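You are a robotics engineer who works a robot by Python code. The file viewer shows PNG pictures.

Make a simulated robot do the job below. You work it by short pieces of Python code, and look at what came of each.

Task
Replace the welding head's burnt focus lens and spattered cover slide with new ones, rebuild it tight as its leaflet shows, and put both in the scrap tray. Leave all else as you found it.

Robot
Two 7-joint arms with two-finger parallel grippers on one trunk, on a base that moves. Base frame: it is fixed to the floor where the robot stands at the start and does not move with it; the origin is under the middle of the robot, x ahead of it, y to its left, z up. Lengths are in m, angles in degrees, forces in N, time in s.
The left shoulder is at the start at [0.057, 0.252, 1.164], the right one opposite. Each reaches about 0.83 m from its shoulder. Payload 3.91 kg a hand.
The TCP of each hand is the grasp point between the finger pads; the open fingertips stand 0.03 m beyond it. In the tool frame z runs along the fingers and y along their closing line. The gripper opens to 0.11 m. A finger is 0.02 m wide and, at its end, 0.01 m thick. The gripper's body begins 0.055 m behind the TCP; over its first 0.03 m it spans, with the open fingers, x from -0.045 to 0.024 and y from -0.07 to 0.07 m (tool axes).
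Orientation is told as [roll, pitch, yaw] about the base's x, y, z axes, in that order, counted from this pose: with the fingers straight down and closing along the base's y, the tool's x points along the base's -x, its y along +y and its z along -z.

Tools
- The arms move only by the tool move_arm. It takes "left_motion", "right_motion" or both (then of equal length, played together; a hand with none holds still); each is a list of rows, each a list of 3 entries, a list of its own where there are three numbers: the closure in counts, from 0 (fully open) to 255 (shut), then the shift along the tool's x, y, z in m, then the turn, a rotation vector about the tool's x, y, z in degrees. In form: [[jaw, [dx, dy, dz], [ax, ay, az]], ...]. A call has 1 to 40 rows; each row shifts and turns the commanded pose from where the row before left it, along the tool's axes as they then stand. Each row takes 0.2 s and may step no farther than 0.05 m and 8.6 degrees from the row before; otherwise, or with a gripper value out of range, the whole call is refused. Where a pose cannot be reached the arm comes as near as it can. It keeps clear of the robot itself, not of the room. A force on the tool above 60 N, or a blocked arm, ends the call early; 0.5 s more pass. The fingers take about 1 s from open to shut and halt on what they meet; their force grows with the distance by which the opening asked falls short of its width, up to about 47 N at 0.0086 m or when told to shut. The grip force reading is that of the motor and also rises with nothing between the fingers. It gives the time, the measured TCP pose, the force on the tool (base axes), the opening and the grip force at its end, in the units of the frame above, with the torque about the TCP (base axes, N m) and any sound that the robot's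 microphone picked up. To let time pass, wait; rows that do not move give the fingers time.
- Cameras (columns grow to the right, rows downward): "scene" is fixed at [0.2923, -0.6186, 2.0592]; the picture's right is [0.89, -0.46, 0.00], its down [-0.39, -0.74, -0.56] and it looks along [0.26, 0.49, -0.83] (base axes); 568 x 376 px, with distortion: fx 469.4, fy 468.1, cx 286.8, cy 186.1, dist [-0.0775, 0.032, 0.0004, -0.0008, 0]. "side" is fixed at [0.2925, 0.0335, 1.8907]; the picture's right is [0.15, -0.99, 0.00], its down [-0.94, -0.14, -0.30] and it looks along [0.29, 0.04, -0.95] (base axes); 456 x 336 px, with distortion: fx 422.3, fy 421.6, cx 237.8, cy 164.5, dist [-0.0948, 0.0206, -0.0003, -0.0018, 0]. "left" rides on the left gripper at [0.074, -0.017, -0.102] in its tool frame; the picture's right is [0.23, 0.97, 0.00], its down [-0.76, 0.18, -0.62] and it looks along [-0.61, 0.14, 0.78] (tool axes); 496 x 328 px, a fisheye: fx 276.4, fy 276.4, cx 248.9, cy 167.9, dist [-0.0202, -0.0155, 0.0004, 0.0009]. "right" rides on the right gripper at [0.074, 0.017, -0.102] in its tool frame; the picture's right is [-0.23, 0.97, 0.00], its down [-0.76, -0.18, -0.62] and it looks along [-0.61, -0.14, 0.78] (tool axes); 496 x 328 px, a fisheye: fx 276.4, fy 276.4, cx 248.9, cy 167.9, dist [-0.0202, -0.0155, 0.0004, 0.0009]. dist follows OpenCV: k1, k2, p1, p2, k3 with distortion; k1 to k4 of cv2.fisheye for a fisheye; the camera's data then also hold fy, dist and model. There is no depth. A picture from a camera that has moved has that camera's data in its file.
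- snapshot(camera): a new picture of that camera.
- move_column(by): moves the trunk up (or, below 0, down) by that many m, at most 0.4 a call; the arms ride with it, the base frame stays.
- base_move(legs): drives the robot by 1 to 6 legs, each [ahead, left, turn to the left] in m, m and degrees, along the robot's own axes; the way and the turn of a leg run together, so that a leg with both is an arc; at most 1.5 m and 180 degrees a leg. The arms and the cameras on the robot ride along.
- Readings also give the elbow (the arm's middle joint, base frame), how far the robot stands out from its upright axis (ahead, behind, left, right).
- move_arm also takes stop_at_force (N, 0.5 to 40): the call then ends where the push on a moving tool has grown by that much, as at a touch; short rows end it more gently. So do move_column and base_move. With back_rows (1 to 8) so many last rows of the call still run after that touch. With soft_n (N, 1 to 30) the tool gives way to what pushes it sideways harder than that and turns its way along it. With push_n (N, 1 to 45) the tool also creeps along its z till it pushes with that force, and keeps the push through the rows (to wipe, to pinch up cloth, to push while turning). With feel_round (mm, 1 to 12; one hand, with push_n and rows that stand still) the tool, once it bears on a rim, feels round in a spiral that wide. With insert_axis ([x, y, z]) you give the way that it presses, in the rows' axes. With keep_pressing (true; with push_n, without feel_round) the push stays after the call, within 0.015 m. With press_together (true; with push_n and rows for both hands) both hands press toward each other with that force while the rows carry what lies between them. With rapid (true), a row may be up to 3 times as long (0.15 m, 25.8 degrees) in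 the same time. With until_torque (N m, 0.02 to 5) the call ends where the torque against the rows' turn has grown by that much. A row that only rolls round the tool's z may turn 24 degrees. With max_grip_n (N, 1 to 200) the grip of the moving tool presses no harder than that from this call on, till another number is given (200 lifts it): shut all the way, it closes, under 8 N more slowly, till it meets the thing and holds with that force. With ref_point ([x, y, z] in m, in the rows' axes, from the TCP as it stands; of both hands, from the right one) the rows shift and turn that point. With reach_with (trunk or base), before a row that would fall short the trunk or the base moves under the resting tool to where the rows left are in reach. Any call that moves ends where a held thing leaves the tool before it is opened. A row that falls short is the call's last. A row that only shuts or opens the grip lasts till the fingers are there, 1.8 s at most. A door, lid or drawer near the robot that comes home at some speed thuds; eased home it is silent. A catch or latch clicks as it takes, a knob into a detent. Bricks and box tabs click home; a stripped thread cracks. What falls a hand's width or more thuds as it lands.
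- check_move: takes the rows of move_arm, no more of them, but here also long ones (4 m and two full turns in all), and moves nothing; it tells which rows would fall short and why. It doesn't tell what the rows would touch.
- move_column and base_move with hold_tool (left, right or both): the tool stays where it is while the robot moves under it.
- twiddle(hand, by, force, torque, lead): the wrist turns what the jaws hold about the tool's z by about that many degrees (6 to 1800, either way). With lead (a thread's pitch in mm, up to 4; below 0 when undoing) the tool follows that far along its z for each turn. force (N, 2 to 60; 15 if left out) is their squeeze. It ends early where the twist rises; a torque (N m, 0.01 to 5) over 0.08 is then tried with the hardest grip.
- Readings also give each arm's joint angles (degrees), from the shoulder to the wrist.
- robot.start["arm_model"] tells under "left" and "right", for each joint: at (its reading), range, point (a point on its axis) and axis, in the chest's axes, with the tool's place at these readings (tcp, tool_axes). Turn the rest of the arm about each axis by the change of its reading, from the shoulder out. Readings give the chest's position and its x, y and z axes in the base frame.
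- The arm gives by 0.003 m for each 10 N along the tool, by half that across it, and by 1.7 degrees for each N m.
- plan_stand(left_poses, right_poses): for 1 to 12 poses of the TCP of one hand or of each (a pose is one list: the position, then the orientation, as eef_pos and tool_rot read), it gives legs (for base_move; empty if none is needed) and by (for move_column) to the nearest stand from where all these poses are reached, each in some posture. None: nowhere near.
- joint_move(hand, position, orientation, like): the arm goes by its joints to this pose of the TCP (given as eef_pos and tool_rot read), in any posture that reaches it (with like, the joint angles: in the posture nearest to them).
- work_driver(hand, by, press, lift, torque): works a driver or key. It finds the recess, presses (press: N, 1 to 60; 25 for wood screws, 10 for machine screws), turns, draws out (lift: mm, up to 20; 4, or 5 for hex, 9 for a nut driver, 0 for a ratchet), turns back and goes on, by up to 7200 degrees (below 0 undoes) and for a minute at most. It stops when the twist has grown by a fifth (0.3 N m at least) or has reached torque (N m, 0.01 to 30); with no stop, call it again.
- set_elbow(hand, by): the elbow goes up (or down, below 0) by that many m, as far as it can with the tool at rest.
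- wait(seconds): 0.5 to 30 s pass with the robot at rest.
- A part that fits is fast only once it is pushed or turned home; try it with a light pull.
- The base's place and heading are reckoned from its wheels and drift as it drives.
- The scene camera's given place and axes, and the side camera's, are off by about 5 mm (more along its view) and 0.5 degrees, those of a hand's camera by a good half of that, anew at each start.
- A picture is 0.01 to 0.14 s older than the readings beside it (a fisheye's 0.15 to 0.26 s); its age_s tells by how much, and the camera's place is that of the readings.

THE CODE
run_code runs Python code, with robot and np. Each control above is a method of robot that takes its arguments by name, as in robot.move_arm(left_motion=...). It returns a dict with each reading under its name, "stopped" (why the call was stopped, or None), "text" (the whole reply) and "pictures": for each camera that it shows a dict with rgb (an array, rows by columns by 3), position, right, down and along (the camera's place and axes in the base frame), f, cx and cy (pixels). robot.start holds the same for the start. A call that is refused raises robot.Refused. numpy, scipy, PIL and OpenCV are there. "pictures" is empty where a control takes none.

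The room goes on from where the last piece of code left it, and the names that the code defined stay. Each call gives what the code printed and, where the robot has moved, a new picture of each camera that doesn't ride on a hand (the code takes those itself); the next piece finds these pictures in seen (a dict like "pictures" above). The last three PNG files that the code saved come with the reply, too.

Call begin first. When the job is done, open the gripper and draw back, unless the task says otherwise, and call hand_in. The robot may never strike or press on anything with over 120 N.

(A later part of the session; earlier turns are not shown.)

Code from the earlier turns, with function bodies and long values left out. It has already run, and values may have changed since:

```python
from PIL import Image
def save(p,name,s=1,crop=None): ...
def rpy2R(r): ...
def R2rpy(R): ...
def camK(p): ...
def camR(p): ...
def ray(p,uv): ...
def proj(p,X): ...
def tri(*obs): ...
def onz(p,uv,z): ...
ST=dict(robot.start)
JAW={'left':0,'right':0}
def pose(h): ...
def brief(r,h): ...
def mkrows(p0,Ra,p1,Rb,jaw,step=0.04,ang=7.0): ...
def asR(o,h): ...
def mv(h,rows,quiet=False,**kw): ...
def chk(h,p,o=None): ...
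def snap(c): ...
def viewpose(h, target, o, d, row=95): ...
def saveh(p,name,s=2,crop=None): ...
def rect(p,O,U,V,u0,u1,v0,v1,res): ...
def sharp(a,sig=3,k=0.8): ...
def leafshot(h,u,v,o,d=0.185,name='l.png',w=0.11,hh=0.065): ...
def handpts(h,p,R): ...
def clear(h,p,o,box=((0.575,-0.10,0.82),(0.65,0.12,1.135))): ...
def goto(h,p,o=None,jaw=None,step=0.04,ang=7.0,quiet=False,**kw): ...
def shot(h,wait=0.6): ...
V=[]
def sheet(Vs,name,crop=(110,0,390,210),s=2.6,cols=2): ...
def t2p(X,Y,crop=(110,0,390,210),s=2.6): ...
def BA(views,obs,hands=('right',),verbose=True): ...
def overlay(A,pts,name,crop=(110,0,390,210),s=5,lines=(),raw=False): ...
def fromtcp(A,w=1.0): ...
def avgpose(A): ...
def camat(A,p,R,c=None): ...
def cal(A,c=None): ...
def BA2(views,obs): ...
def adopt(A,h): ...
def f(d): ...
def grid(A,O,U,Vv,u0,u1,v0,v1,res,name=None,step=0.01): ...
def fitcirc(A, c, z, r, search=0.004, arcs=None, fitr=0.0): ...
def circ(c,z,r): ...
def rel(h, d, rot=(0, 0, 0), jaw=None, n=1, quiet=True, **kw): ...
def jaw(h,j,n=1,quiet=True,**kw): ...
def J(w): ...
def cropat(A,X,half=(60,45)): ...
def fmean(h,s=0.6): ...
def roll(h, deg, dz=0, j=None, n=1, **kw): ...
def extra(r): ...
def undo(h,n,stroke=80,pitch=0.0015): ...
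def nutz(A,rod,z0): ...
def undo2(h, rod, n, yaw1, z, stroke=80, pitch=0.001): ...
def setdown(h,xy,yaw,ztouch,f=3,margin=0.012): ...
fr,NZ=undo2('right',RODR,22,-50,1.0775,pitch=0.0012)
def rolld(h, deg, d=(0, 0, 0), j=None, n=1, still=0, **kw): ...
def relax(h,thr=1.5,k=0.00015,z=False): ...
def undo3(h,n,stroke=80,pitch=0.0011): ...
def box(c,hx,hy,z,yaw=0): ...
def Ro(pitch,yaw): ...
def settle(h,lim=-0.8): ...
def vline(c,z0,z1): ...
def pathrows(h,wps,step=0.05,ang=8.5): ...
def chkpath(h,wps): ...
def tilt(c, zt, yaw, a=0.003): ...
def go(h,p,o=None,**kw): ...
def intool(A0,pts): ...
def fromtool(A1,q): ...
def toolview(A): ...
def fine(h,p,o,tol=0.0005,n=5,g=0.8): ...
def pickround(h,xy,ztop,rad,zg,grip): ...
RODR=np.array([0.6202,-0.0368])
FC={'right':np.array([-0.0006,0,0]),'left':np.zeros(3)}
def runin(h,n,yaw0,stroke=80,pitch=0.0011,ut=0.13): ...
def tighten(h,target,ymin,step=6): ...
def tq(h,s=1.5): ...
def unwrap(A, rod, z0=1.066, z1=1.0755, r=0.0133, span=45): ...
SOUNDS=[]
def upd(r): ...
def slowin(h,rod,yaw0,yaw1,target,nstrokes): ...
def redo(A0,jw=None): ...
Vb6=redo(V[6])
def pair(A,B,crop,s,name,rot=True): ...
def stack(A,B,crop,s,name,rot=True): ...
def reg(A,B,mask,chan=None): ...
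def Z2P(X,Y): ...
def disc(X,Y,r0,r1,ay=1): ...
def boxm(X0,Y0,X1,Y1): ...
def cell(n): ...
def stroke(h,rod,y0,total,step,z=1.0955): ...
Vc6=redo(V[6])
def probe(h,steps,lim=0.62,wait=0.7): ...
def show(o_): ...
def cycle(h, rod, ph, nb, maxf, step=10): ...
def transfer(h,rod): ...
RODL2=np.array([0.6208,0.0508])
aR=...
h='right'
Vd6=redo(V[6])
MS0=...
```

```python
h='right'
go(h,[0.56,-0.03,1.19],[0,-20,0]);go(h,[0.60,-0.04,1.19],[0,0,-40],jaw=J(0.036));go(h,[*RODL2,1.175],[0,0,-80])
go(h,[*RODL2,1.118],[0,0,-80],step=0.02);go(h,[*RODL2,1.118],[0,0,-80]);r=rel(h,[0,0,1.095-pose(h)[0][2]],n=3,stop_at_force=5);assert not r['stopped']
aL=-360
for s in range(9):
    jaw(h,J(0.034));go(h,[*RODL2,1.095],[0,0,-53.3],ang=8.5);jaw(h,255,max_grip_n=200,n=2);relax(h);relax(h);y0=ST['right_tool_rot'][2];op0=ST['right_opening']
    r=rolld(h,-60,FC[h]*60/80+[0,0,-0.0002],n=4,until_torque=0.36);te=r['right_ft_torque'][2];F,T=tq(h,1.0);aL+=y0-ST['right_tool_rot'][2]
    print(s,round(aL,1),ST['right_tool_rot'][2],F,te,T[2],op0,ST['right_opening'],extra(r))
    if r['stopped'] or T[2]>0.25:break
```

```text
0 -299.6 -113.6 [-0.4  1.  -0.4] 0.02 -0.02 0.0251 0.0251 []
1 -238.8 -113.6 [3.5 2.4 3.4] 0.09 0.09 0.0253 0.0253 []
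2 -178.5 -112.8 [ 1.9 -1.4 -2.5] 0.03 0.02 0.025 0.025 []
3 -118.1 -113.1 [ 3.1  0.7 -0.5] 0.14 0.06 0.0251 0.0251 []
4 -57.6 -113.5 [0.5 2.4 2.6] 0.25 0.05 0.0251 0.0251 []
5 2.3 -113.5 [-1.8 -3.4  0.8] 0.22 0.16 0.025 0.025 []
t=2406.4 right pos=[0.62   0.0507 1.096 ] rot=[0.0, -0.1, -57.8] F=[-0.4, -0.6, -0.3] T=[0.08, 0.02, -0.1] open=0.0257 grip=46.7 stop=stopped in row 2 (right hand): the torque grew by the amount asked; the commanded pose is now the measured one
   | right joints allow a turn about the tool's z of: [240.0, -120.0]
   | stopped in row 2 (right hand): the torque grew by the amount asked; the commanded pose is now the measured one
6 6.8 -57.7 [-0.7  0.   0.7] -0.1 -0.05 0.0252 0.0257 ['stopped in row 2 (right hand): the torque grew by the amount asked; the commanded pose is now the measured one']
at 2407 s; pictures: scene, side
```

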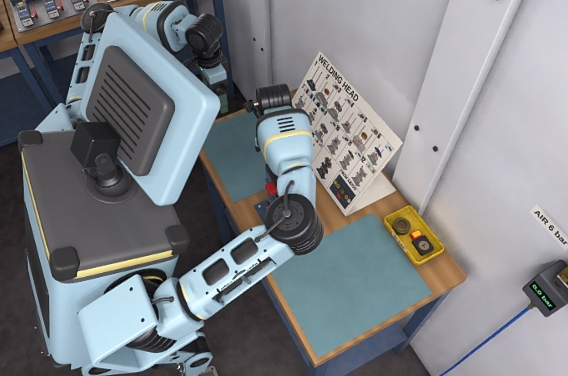

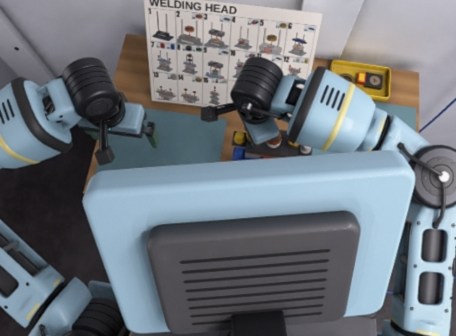

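```python
h='right'
jaw(h,J(0.034));go(h,[*RODL2,1.095],[0,0,-81],ang=8.5);go(h,[*RODL2,1.095],[0,0,-81]);r=rel(h,[0,0,1.0885-pose(h)[0][2]],n=3,stop_at_force=4);print(r['stopped'],ST['right_eef_pos'],fmean(h))
jaw(h,255,max_grip_n=200,n=2);print(relax(h),relax(h),ST['right_tool_rot'],ST['right_opening'])
probe(h,[-1,-1,-1]+[-0.7]*9,lim=0.62)
```

```text
None [0.6212, 0.0502, 1.0888] (array([-0.1,  0.1,  0. ]), array([ 0.01, -0.01,  0.01]))
(array([ 0.2,  0.7, -0.1]), array([ 0.02, -0.02,  0.02]), array([0., 0., 0.])) (array([1.3, 0.2, 0.5]), array([-0.03,  0.01,  0.  ]), array([0., 0., 0.])) [0.0, -0.1, -80.9] 0.0255
-81.5 [ 0.6 -0.2  0.1] 0.13 0.07 0.0255 1.089 []
-82.4 [-0.2  0.7 -0.1] 0.17 0.11 0.0255 1.089 []
-83.5 [0.6 0.3 0.5] 0.24 0.08 0.0255 1.089 []
-84.3 [0.9 2.6 0. ] 0.22 0.09 0.0255 1.089 []
-84.8 [1.5 2.4 0.6] 0.23 0.13 0.0255 1.089 []
-85.7 [-0.5  0.2  1. ] 0.21 0.08 0.0255 1.089 []
-86.7 [ 0.3 -0.1  2.4] 0.23 0.11 0.0255 1.089 []
-86.9 [1.  0.  3.2] 0.21 0.1 0.0255 1.089 []
-87.9 [0.2 0.1 2.4] 0.23 0.09 0.0255 1.089 []
-88.5 [ 2.5 -1.2  2.1] 0.24 0.08 0.0255 1.089 []
-88.9 [0.6 0.4 2.6] 0.19 0.22 0.0255 1.089 []
-89.1 [0.3 0.  2.8] 0.45 0.46 0.0255 1.089 []
at 2426 s; pictures: scene, side
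```

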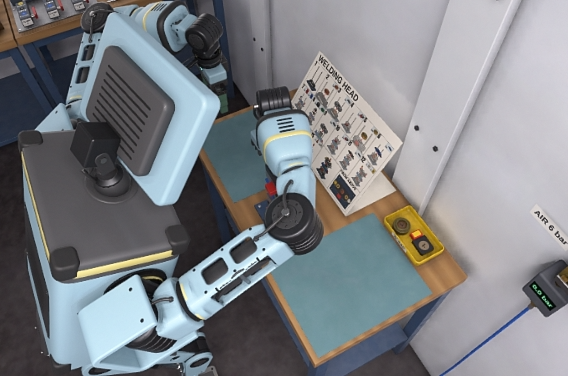

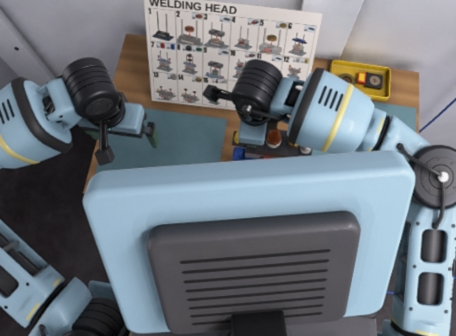

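```python
probe('right',[-0.4]*8,lim=0.66,wait=1.0)
```

```text
-89.5 [-0.1 -0.6  2.9] 0.55 0.47 0.0255 1.0889 []
-89.7 [0.9 0.9 0.3] 0.48 0.52 0.0255 1.0889 []
-90.4 [0.4 0.  0. ] 0.49 0.47 0.0254 1.0889 []
-91.0 [3.7 1.1 1. ] 0.43 0.4 0.0254 1.089 []
-91.2 [ 1.5 -0.7 -0.6] 0.43 0.41 0.0254 1.0889 []
-91.7 [ 0.  -0.2  0.7] 0.47 0.45 0.0254 1.0889 []
-92.1 [0.  0.  0.2] 0.47 0.45 0.0255 1.0889 []
-92.4 [ 0.7 -0.3 -0.2] 0.45 0.38 0.0255 1.0889 []
at 2437 s; pictures: scene, side
```

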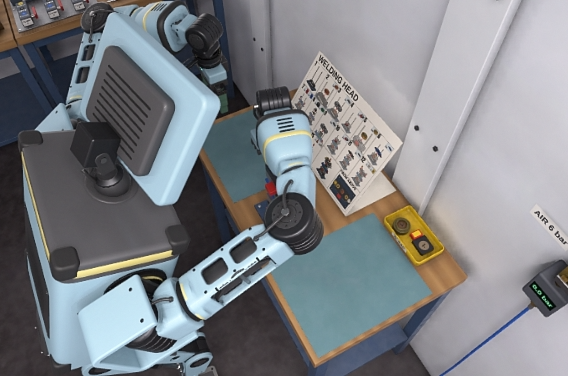

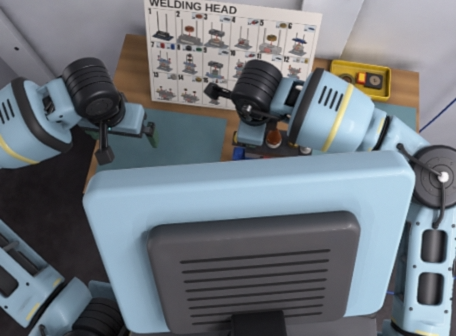

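```python
h='right'
rolld(h,0.8);jaw(h,J(0.036))
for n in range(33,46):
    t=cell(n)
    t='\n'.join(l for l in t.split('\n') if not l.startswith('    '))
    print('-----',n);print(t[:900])
print('NZ',NZ)
for nm in('NUTL_hold','NUTR_hold'):
    v=globals()[nm];print(nm,v if not isinstance(v,dict) else {k:x for k,x in v.items() if k!='rgb'})
```

```text
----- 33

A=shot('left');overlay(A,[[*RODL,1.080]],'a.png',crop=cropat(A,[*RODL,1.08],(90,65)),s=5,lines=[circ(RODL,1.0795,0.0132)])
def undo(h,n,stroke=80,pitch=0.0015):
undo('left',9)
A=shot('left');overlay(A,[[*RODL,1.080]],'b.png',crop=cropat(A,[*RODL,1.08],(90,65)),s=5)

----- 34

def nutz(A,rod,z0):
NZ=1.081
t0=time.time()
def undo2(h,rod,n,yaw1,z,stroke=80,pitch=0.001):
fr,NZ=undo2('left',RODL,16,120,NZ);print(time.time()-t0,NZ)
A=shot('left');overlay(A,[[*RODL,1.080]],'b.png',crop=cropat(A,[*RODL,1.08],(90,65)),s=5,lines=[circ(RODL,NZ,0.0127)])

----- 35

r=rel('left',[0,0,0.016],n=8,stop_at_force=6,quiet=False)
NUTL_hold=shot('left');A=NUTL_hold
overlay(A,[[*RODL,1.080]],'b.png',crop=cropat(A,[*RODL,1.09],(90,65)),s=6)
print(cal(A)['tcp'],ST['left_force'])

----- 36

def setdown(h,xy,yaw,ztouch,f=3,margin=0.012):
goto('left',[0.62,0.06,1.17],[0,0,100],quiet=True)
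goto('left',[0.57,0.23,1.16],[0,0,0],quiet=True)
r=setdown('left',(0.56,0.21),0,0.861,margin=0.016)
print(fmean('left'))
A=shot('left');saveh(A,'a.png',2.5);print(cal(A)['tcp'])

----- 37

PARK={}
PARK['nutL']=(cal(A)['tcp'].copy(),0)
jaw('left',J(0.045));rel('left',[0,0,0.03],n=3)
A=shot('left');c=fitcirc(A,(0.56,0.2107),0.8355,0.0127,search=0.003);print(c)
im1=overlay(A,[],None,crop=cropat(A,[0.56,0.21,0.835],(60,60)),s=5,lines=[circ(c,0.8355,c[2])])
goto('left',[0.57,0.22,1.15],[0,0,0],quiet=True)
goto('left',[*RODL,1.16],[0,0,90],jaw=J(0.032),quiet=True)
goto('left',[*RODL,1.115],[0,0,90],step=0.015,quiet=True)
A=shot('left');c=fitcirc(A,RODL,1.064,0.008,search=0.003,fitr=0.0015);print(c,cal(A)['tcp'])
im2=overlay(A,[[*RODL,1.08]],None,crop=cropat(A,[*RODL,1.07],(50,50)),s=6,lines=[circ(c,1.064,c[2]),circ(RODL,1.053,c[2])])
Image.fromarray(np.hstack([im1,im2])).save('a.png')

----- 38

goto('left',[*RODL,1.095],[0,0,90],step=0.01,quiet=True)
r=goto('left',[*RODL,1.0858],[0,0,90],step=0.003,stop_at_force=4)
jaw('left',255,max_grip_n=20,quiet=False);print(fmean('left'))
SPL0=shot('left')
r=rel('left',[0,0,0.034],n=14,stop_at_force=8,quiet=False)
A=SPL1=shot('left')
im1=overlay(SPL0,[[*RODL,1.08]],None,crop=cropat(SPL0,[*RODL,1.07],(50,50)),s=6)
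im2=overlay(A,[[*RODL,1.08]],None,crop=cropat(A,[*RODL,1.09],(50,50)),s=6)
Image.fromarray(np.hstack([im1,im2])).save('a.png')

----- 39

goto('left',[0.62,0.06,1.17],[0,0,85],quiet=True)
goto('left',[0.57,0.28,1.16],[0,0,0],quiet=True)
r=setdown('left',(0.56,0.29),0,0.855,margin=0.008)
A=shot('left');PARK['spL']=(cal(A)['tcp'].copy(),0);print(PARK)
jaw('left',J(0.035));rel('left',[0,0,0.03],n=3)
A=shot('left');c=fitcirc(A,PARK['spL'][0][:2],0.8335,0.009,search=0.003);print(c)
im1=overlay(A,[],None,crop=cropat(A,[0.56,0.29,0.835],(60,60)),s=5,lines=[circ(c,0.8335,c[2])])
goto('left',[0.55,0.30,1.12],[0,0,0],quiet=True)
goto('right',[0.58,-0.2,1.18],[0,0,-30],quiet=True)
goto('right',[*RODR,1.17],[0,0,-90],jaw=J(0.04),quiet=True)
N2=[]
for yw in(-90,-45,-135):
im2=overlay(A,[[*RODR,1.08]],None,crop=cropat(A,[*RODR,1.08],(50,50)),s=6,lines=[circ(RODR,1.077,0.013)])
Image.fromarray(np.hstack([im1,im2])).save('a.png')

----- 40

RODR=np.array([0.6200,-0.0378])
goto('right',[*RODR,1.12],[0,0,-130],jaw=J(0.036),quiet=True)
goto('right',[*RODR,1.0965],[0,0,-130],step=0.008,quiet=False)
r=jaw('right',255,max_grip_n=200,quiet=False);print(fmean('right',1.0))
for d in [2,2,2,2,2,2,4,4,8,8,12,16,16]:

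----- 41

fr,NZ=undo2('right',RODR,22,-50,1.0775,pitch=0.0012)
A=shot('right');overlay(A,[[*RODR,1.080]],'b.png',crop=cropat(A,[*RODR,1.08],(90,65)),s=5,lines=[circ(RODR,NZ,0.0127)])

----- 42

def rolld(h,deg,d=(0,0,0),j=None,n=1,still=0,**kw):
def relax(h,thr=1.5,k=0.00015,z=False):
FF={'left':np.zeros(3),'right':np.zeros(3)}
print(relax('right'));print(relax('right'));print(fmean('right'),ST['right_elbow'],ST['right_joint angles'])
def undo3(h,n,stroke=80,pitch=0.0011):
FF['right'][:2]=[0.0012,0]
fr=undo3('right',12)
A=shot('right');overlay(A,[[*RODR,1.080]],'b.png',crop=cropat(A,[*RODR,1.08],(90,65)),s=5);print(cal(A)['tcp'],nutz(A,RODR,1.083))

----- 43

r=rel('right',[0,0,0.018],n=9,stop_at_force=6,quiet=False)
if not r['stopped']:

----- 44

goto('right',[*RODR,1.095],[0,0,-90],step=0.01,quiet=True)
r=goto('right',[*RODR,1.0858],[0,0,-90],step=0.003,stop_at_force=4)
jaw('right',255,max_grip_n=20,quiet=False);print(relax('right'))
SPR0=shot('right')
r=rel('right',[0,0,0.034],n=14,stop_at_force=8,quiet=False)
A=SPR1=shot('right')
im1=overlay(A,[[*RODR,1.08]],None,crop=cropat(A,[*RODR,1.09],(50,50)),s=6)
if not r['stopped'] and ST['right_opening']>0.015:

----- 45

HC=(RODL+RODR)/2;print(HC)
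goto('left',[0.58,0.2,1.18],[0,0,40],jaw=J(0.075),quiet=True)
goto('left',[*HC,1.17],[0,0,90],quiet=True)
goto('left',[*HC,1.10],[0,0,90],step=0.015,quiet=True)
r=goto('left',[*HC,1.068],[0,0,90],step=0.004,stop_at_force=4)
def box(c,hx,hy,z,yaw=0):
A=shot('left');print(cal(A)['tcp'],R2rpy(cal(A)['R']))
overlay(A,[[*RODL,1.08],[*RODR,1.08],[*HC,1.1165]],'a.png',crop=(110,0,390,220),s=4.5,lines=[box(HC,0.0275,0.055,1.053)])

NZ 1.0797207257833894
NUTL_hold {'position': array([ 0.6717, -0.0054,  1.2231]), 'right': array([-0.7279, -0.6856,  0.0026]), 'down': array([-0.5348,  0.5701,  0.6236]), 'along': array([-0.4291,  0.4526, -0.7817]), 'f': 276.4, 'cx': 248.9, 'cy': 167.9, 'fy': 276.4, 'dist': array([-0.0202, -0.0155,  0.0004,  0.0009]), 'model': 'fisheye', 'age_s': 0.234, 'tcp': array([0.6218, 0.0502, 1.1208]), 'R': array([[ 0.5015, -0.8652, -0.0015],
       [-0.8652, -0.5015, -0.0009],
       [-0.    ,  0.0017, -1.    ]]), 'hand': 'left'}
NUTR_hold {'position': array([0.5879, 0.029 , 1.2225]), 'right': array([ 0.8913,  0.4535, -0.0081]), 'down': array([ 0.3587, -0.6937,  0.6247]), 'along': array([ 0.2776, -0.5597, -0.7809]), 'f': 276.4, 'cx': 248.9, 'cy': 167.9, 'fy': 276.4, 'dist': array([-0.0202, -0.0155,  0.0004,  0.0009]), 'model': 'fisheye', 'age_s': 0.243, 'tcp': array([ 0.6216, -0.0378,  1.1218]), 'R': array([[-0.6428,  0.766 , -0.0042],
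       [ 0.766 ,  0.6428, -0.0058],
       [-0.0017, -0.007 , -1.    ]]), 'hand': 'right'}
at 2439 s; pictures: scene, side
```

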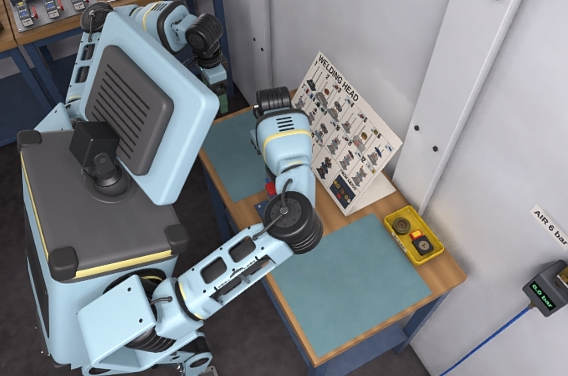

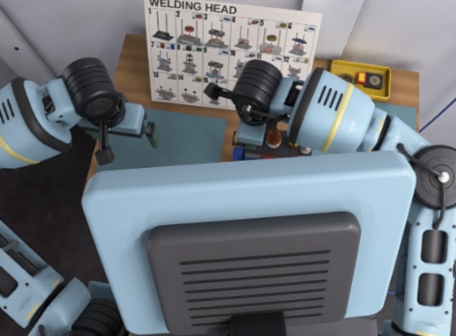

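```python
h='right'
go(h,[*RODL2,1.096],[0,0,-89]);go(h,[*RODL2,1.096],[0,0,-89])
jaw(h,255,max_grip_n=200,n=2);relax(h);rolld(h,20,n=3);relax(h);print(ST['right_tool_rot'])
r=upd(robot.twiddle(hand='right',by=40,force=40,torque=0.45,lead=1.2));print(extra(r),r['right_tool_rot'],r['right_eef_pos'],r['right_opening'],r['right_force'],r['right_ft_torque'])
JAW[h]=J(r['right_opening'])
```

```text
[0.1, 0.1, -68.8]
['fingers rolled: 40.0', 'strokes: 2'] [0.0, 0.0, -115.2] [0.6199, 0.0507, 1.0967] 0.0393 [0.3, -0.4, -1.0] [0.02, 0.0, -0.01]
at 2455 s; pictures: scene, side
```

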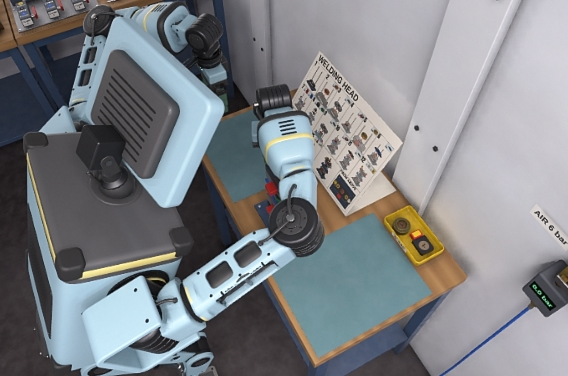

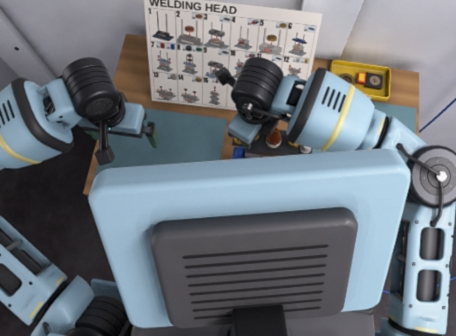

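```python
h='right'
print(r['text'][:200],r['stopped'])
jaw(h,J(0.035));go(h,[*RODL2,1.096],[0,0,-87.5]);go(h,[*RODL2,1.096],[0,0,-87.5])
jaw(h,255,max_grip_n=200,n=2);print(relax(h),relax(h),ST['right_tool_rot'],ST['right_opening'])
print('back');probe(h,[0.7,0.7,1,1],lim=0.3)
print('fwd');probe(h,[-1.5,-1.5]+[-1]*14,lim=0.42)
```

```text
time: 2455.3
left_eef_pos: [0.5595, 0.2981, 1.1349]
left_tool_rot: [0.1, -0.2, 0.2]
left_force: [-0.6, 0.2, 0.2]
left_mean force: [0.09, 0.07, -0.03]
left_ft_torque: [0.0, 0.03, 0.05]
left_opening: 0. None
(array([-1.9, -1. ,  0. ]), array([-0.03,  0.04,  0.06]), array([-0.0003, -0.0001,  0.    ])) (array([-2.6, -0.6,  0.7]), array([-0.03,  0.05,  0.15]), array([-0.0004, -0.0001,  0.    ])) [-0.2, 0.2, -87.3] 0.0254
back
-86.8 [-0.5 -0.8  0.1] -0.05 -0.01 0.0253 1.0961 []
-86.4 [0.7 0.  0.5] -0.01 -0.08 0.0253 1.0961 []
-85.4 [ 0.6 -1.1  0.7] -0.1 -0.09 0.0253 1.0961 []
-84.5 [0.5 0.2 0.6] -0.11 -0.02 0.0253 1.0961 []
fwd
-85.5 [-0.4 -0.8  0.5] 0.18 0.12 0.0253 1.0961 []
-86.5 [ 0.3  0.7 -0.5] 0.52 0.52 0.0253 1.0961 []
at 2467 s; pictures: scene, side
```

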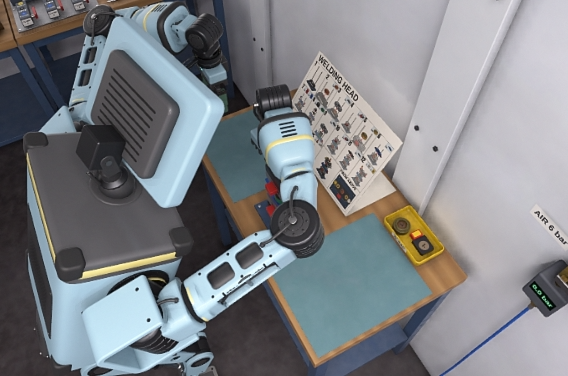

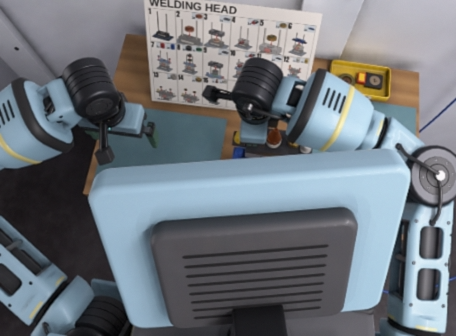

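```python
h='right'
print(tq(h,1.5));jaw(h,J(0.036));print(tq(h,0.6),ST['right_tool_rot'])
transfer(h,RODR);go(h,[*RODR,1.096],[0,0,-96]);go(h,[*RODR,1.096],[0,0,-96])
jaw(h,255,max_grip_n=200,n=2);print(relax(h),relax(h),ST['right_tool_rot'],ST['right_opening'])
probe(h,[-0.8]*14,lim=0.44,wait=1.0)
```

```text
(array([ 0.2, -0.2,  0.4]), array([-0.02, -0.01,  0.45]))
(array([ 0.1,  0.2, -0.7]), array([-0.03,  0.02,  0.  ])) [0.1, -0.1, -87.5]
(array([-0.2, -0.4,  0.2]), array([-0.01, -0.01, -0.05]), array([0., 0., 0.])) (array([-2.4,  0.3, -0.7]), array([ 0.  ,  0.02, -0.01]), array([-0.0004,  0.    ,  0.    ])) [0.4, 0.1, -96.0] 0.0251
-96.4 [-0.4 -0.3 -0.5] 0.12 0.14 0.0251 1.0972 []
-97.5 [ 0.6  0.8 -0.2] 0.16 0.15 0.0254 1.0972 []
-98.1 [ 2.   1.4 -0.2] 0.23 0.22 0.0254 1.0972 []
-98.7 [-0.1  0.2  0. ] 0.24 0.23 0.0254 1.0972 []
-99.5 [ 3.7  0.5 -1. ] 0.29 0.31 0.0254 1.0972 []
-100.2 [2.7 1.4 0.6] 0.4 0.34 0.0254 1.0972 []
-100.9 [ 0.4  0.4 -0.2] 0.46 0.43 0.0254 1.0973 []
-101.6 [-0.1 -0.1 -0.5] 0.45 0.47 0.0254 1.0973 []
at 2490 s; pictures: scene, side
```

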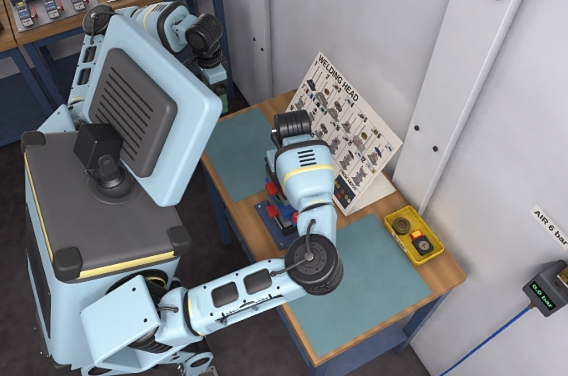

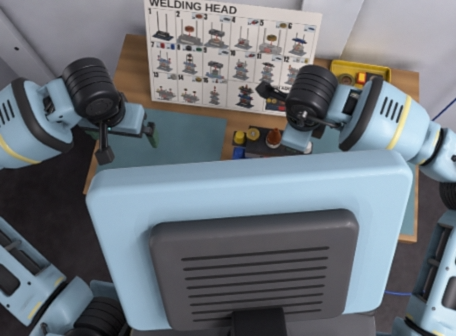

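```python
h='right'
probe(h,[-0.8,-0.8],lim=0.55,wait=1.2)
jaw(h,J(0.036));print(tq(h,0.6));transfer(h,None)
go(h,[0.60,-0.06,1.19],[0,0,-40]);go(h,[0.56,-0.03,1.19],[0,-20,0],jaw=0)
Ve6=redo(V[6])
stack(V[6],Ve6,(160,0,380,170),5,'c1.png')
for nm,m in MS0: print(nm,np.round(reg(V[6],Ve6,m),2),end='; ')
print(SOUNDS)
```

```text
-102.3 [1.1 0.4 0.8] 0.46 0.48 0.0254 1.0973 []
-102.9 [ 0.5  0.1 -0.3] 0.54 0.54 0.0254 1.0973 []
(array([ 0.1, -0.5,  0. ]), array([0.01, 0.  , 0.  ]))
rodL [ 0.16 -0.91]; nutL far edge [ 0.72 -0.67]; nutL bottom [ 0.05 -0.8 ]; spacerL bottom [-0.13 -0.01]; rodR [-0.33 -1.11]; nutR far edge [-0.06 -1.73]; nutR bottom [-1.31 -1.77]; yellowcap [ 0.11 -0.02]; whitecap [-0.63 -1.55]; ceramic [-0.96 -0.73]; redcap [ 0.6  -1.57]; bluecap [ 0.96 -0.7 ]; housing R [-0.46 -1.28]; housing L [-0.14 -0.13]; []
at 2505 s; pictures: scene, side, c1.png
```

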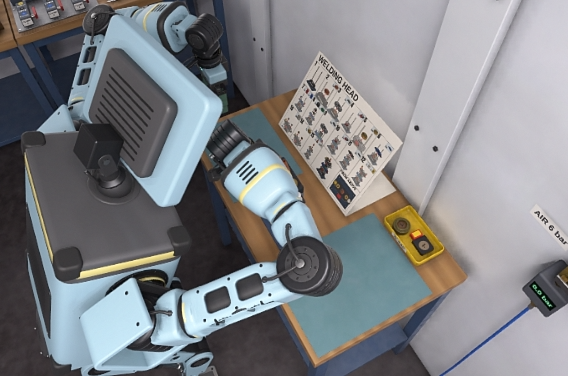

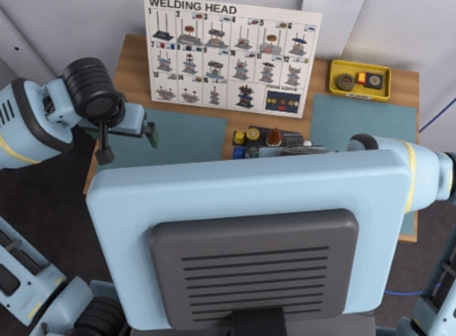

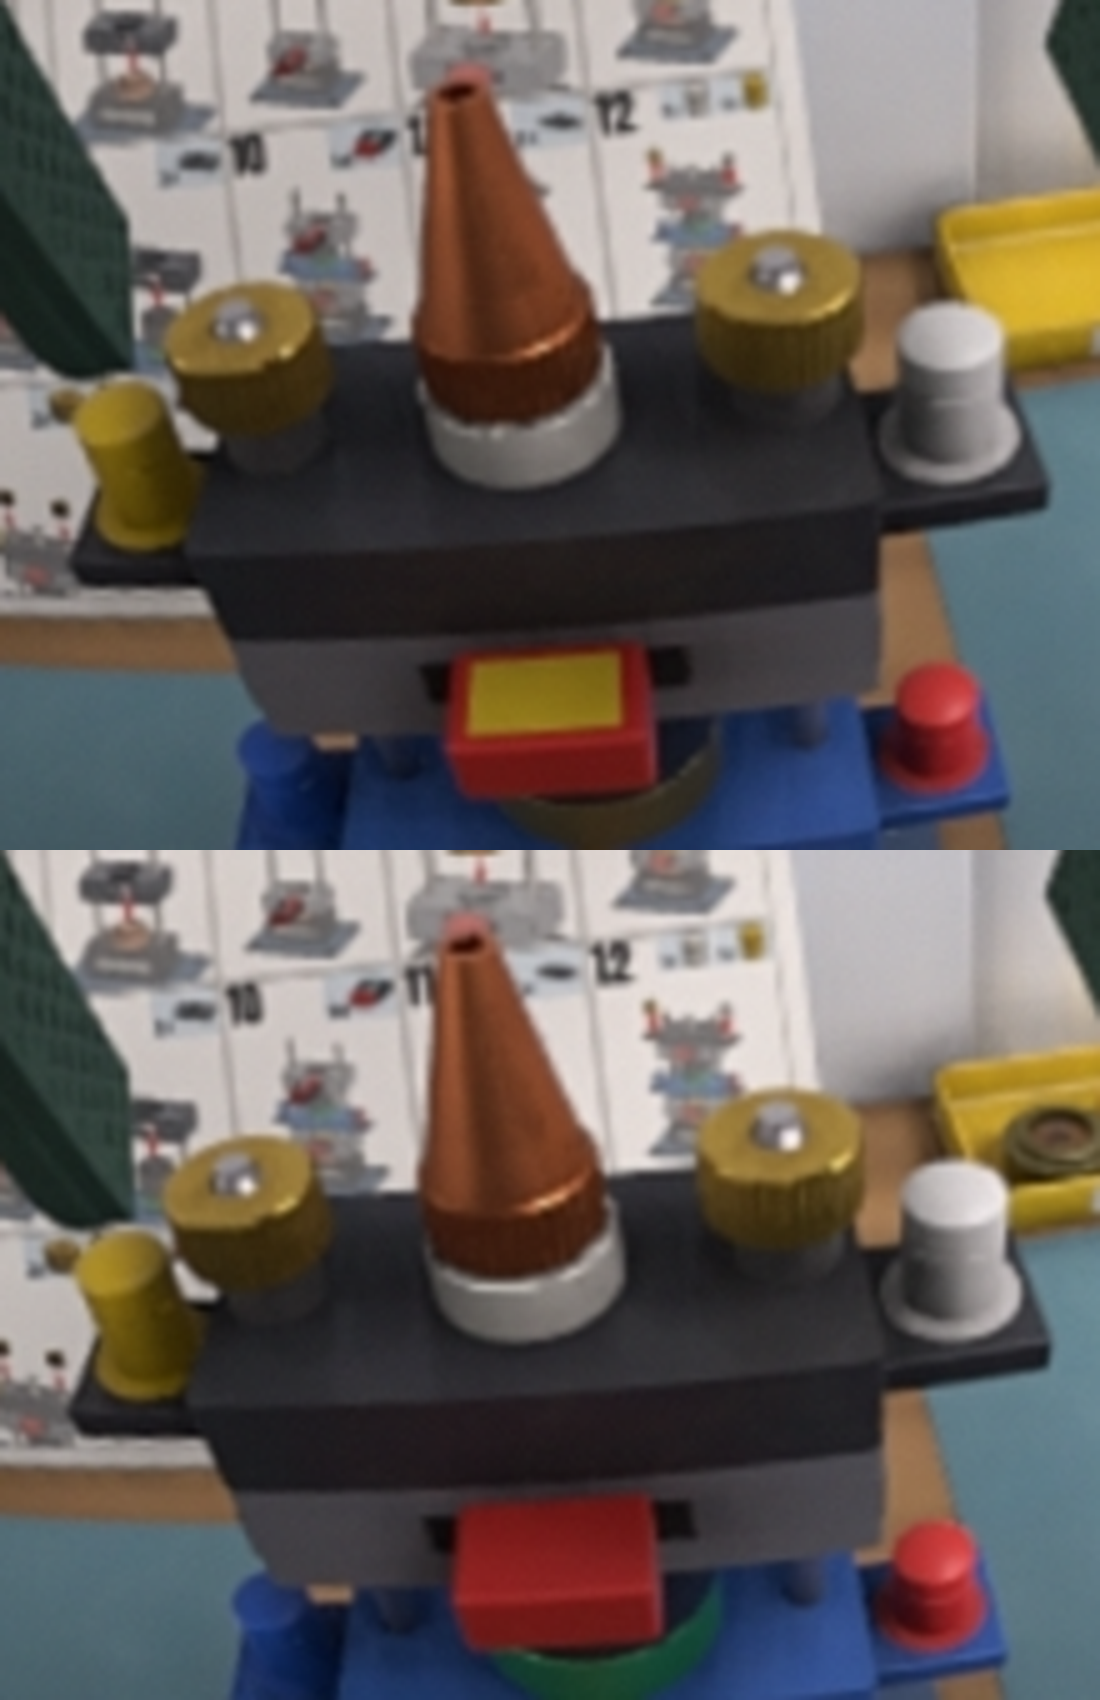

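```python
h='right'
go(h,[0.56,-0.03,1.19],[0,-25,10],jaw=0);go(h,[0.57,-0.15,1.20],[0,-10,0]);go(h,[0.53,-0.30,1.17],[0,0,0])
go('left',[0.53,0.31,1.17],[0,0,0],jaw=0)
r=upd(robot.base_move(legs=[[-0.13,0,0]]));print(r['stopped'],r['robot x, y, heading'],r['left_eef_pos'],r['right_eef_pos'],r['left_opening'],r['right_opening'])
upd(robot.wait(seconds=3))
sc1=robot.snapshot(camera='scene')['pictures']['scene'];sd1=robot.snapshot(camera='side')['pictures']['side']
box_=(170,40,490,376)
ims=[Image.fromarray(a['rgb']).crop(box_).resize((960,1008),Image.BICUBIC) for a in (robot.start['pictures']['scene'],sc1)]
Image.fromarray(np.hstack(ims)).save('sc1.png')
ims=[Image.fromarray(a['rgb']).resize((912,672),Image.BICUBIC) for a in (robot.start['pictures']['side'],sd1)]
Image.fromarray(np.hstack(ims)).save('sd1.png');print(SOUNDS)
```

```text
None [0.0098, -0.0013, 0.1] [0.3998, 0.3101, 1.1675] [0.3991, -0.3025, 1.1689] 0.1097 0.1101
[]
at 2514 s; pictures: scene, side, sc1.png, sd1.png
```

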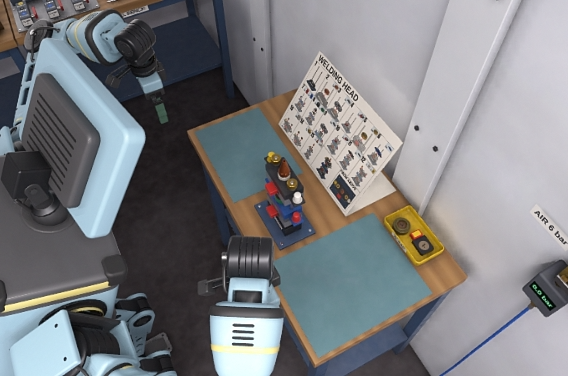

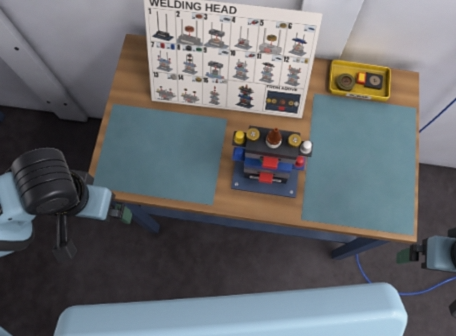

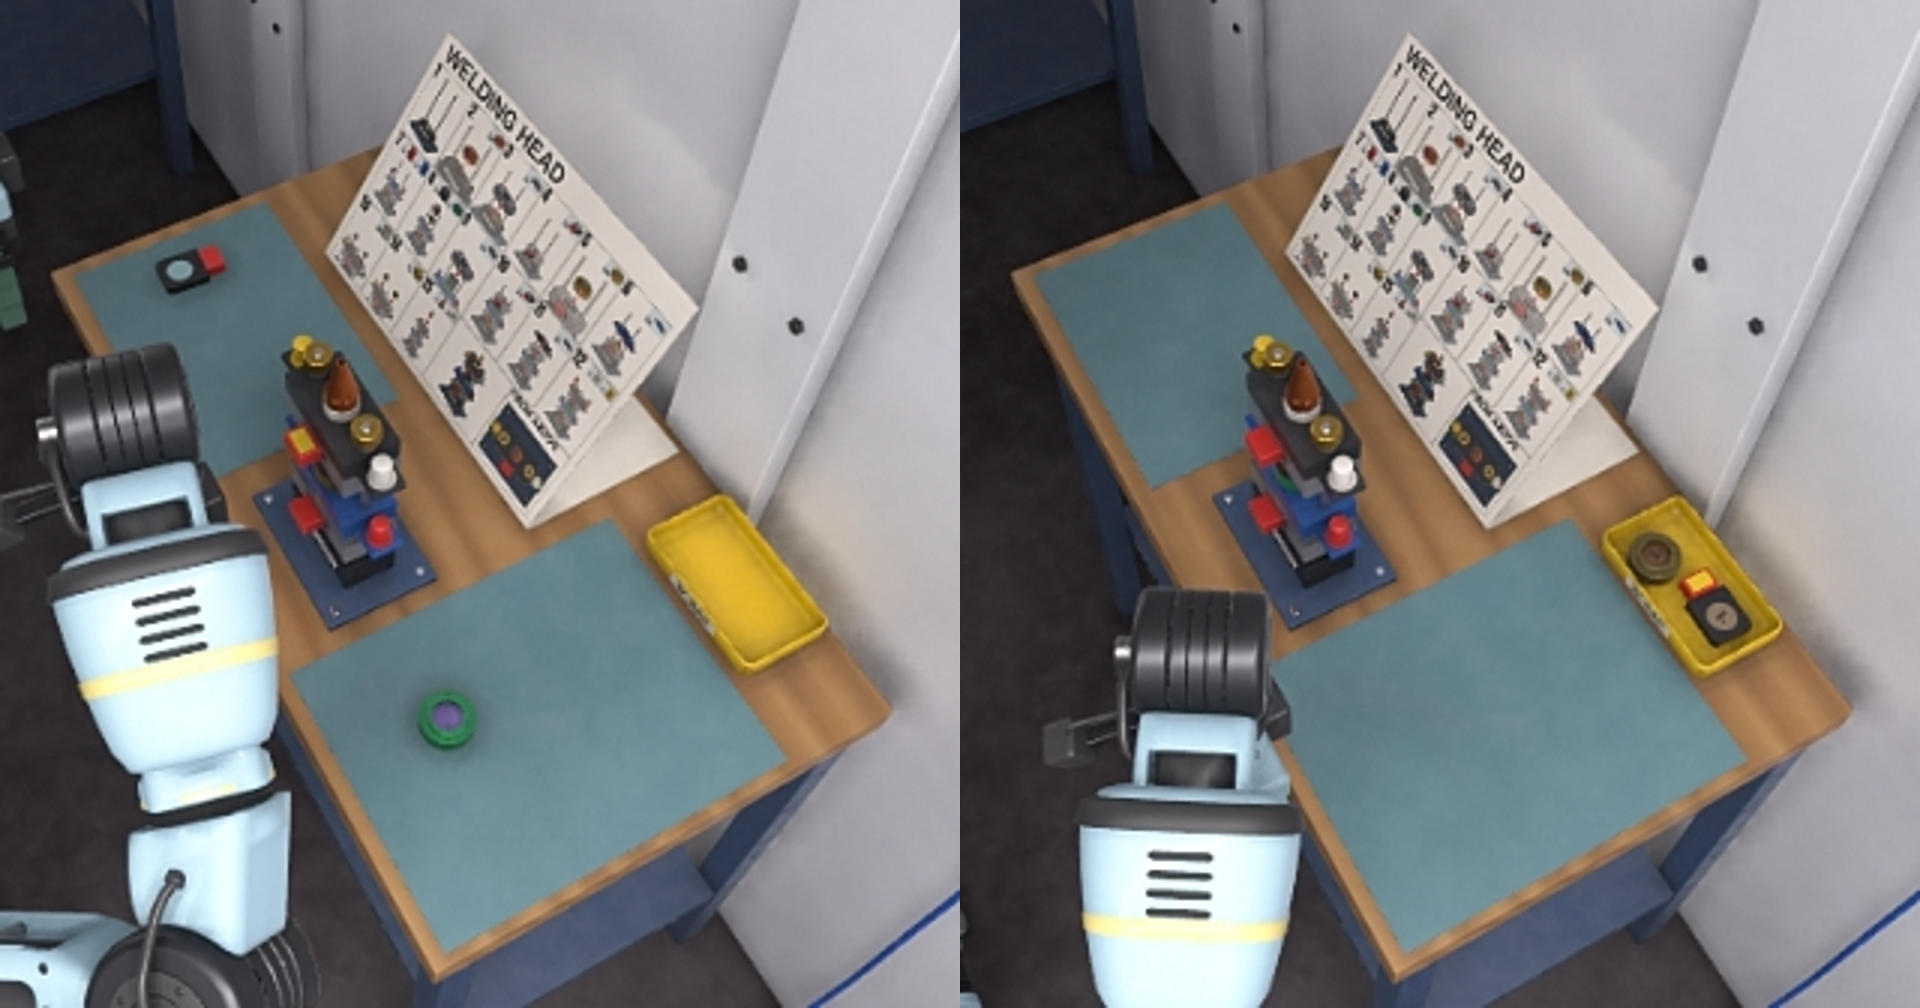

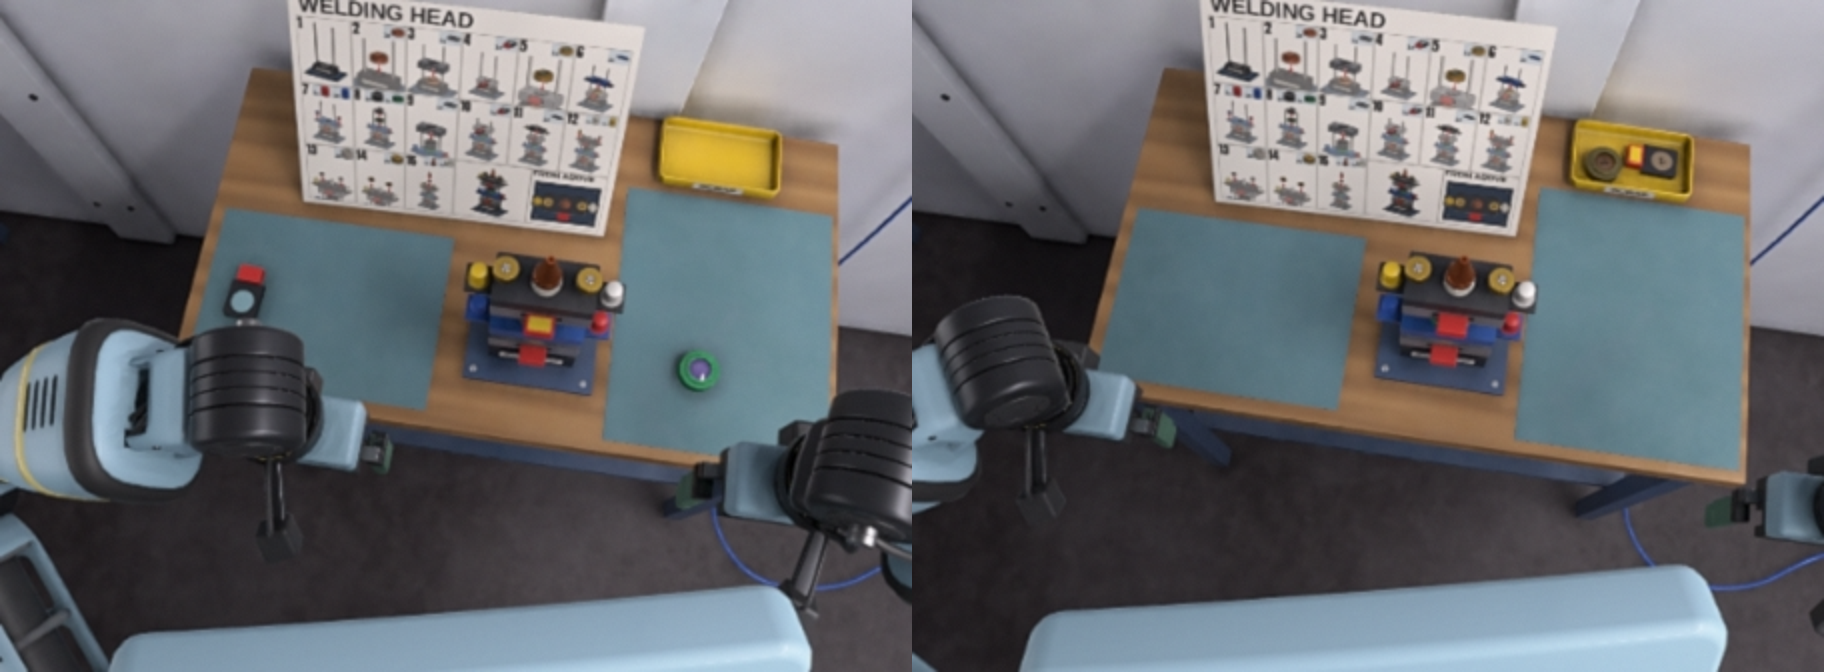

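Request:
hand_in()

```text
Handed in.
```

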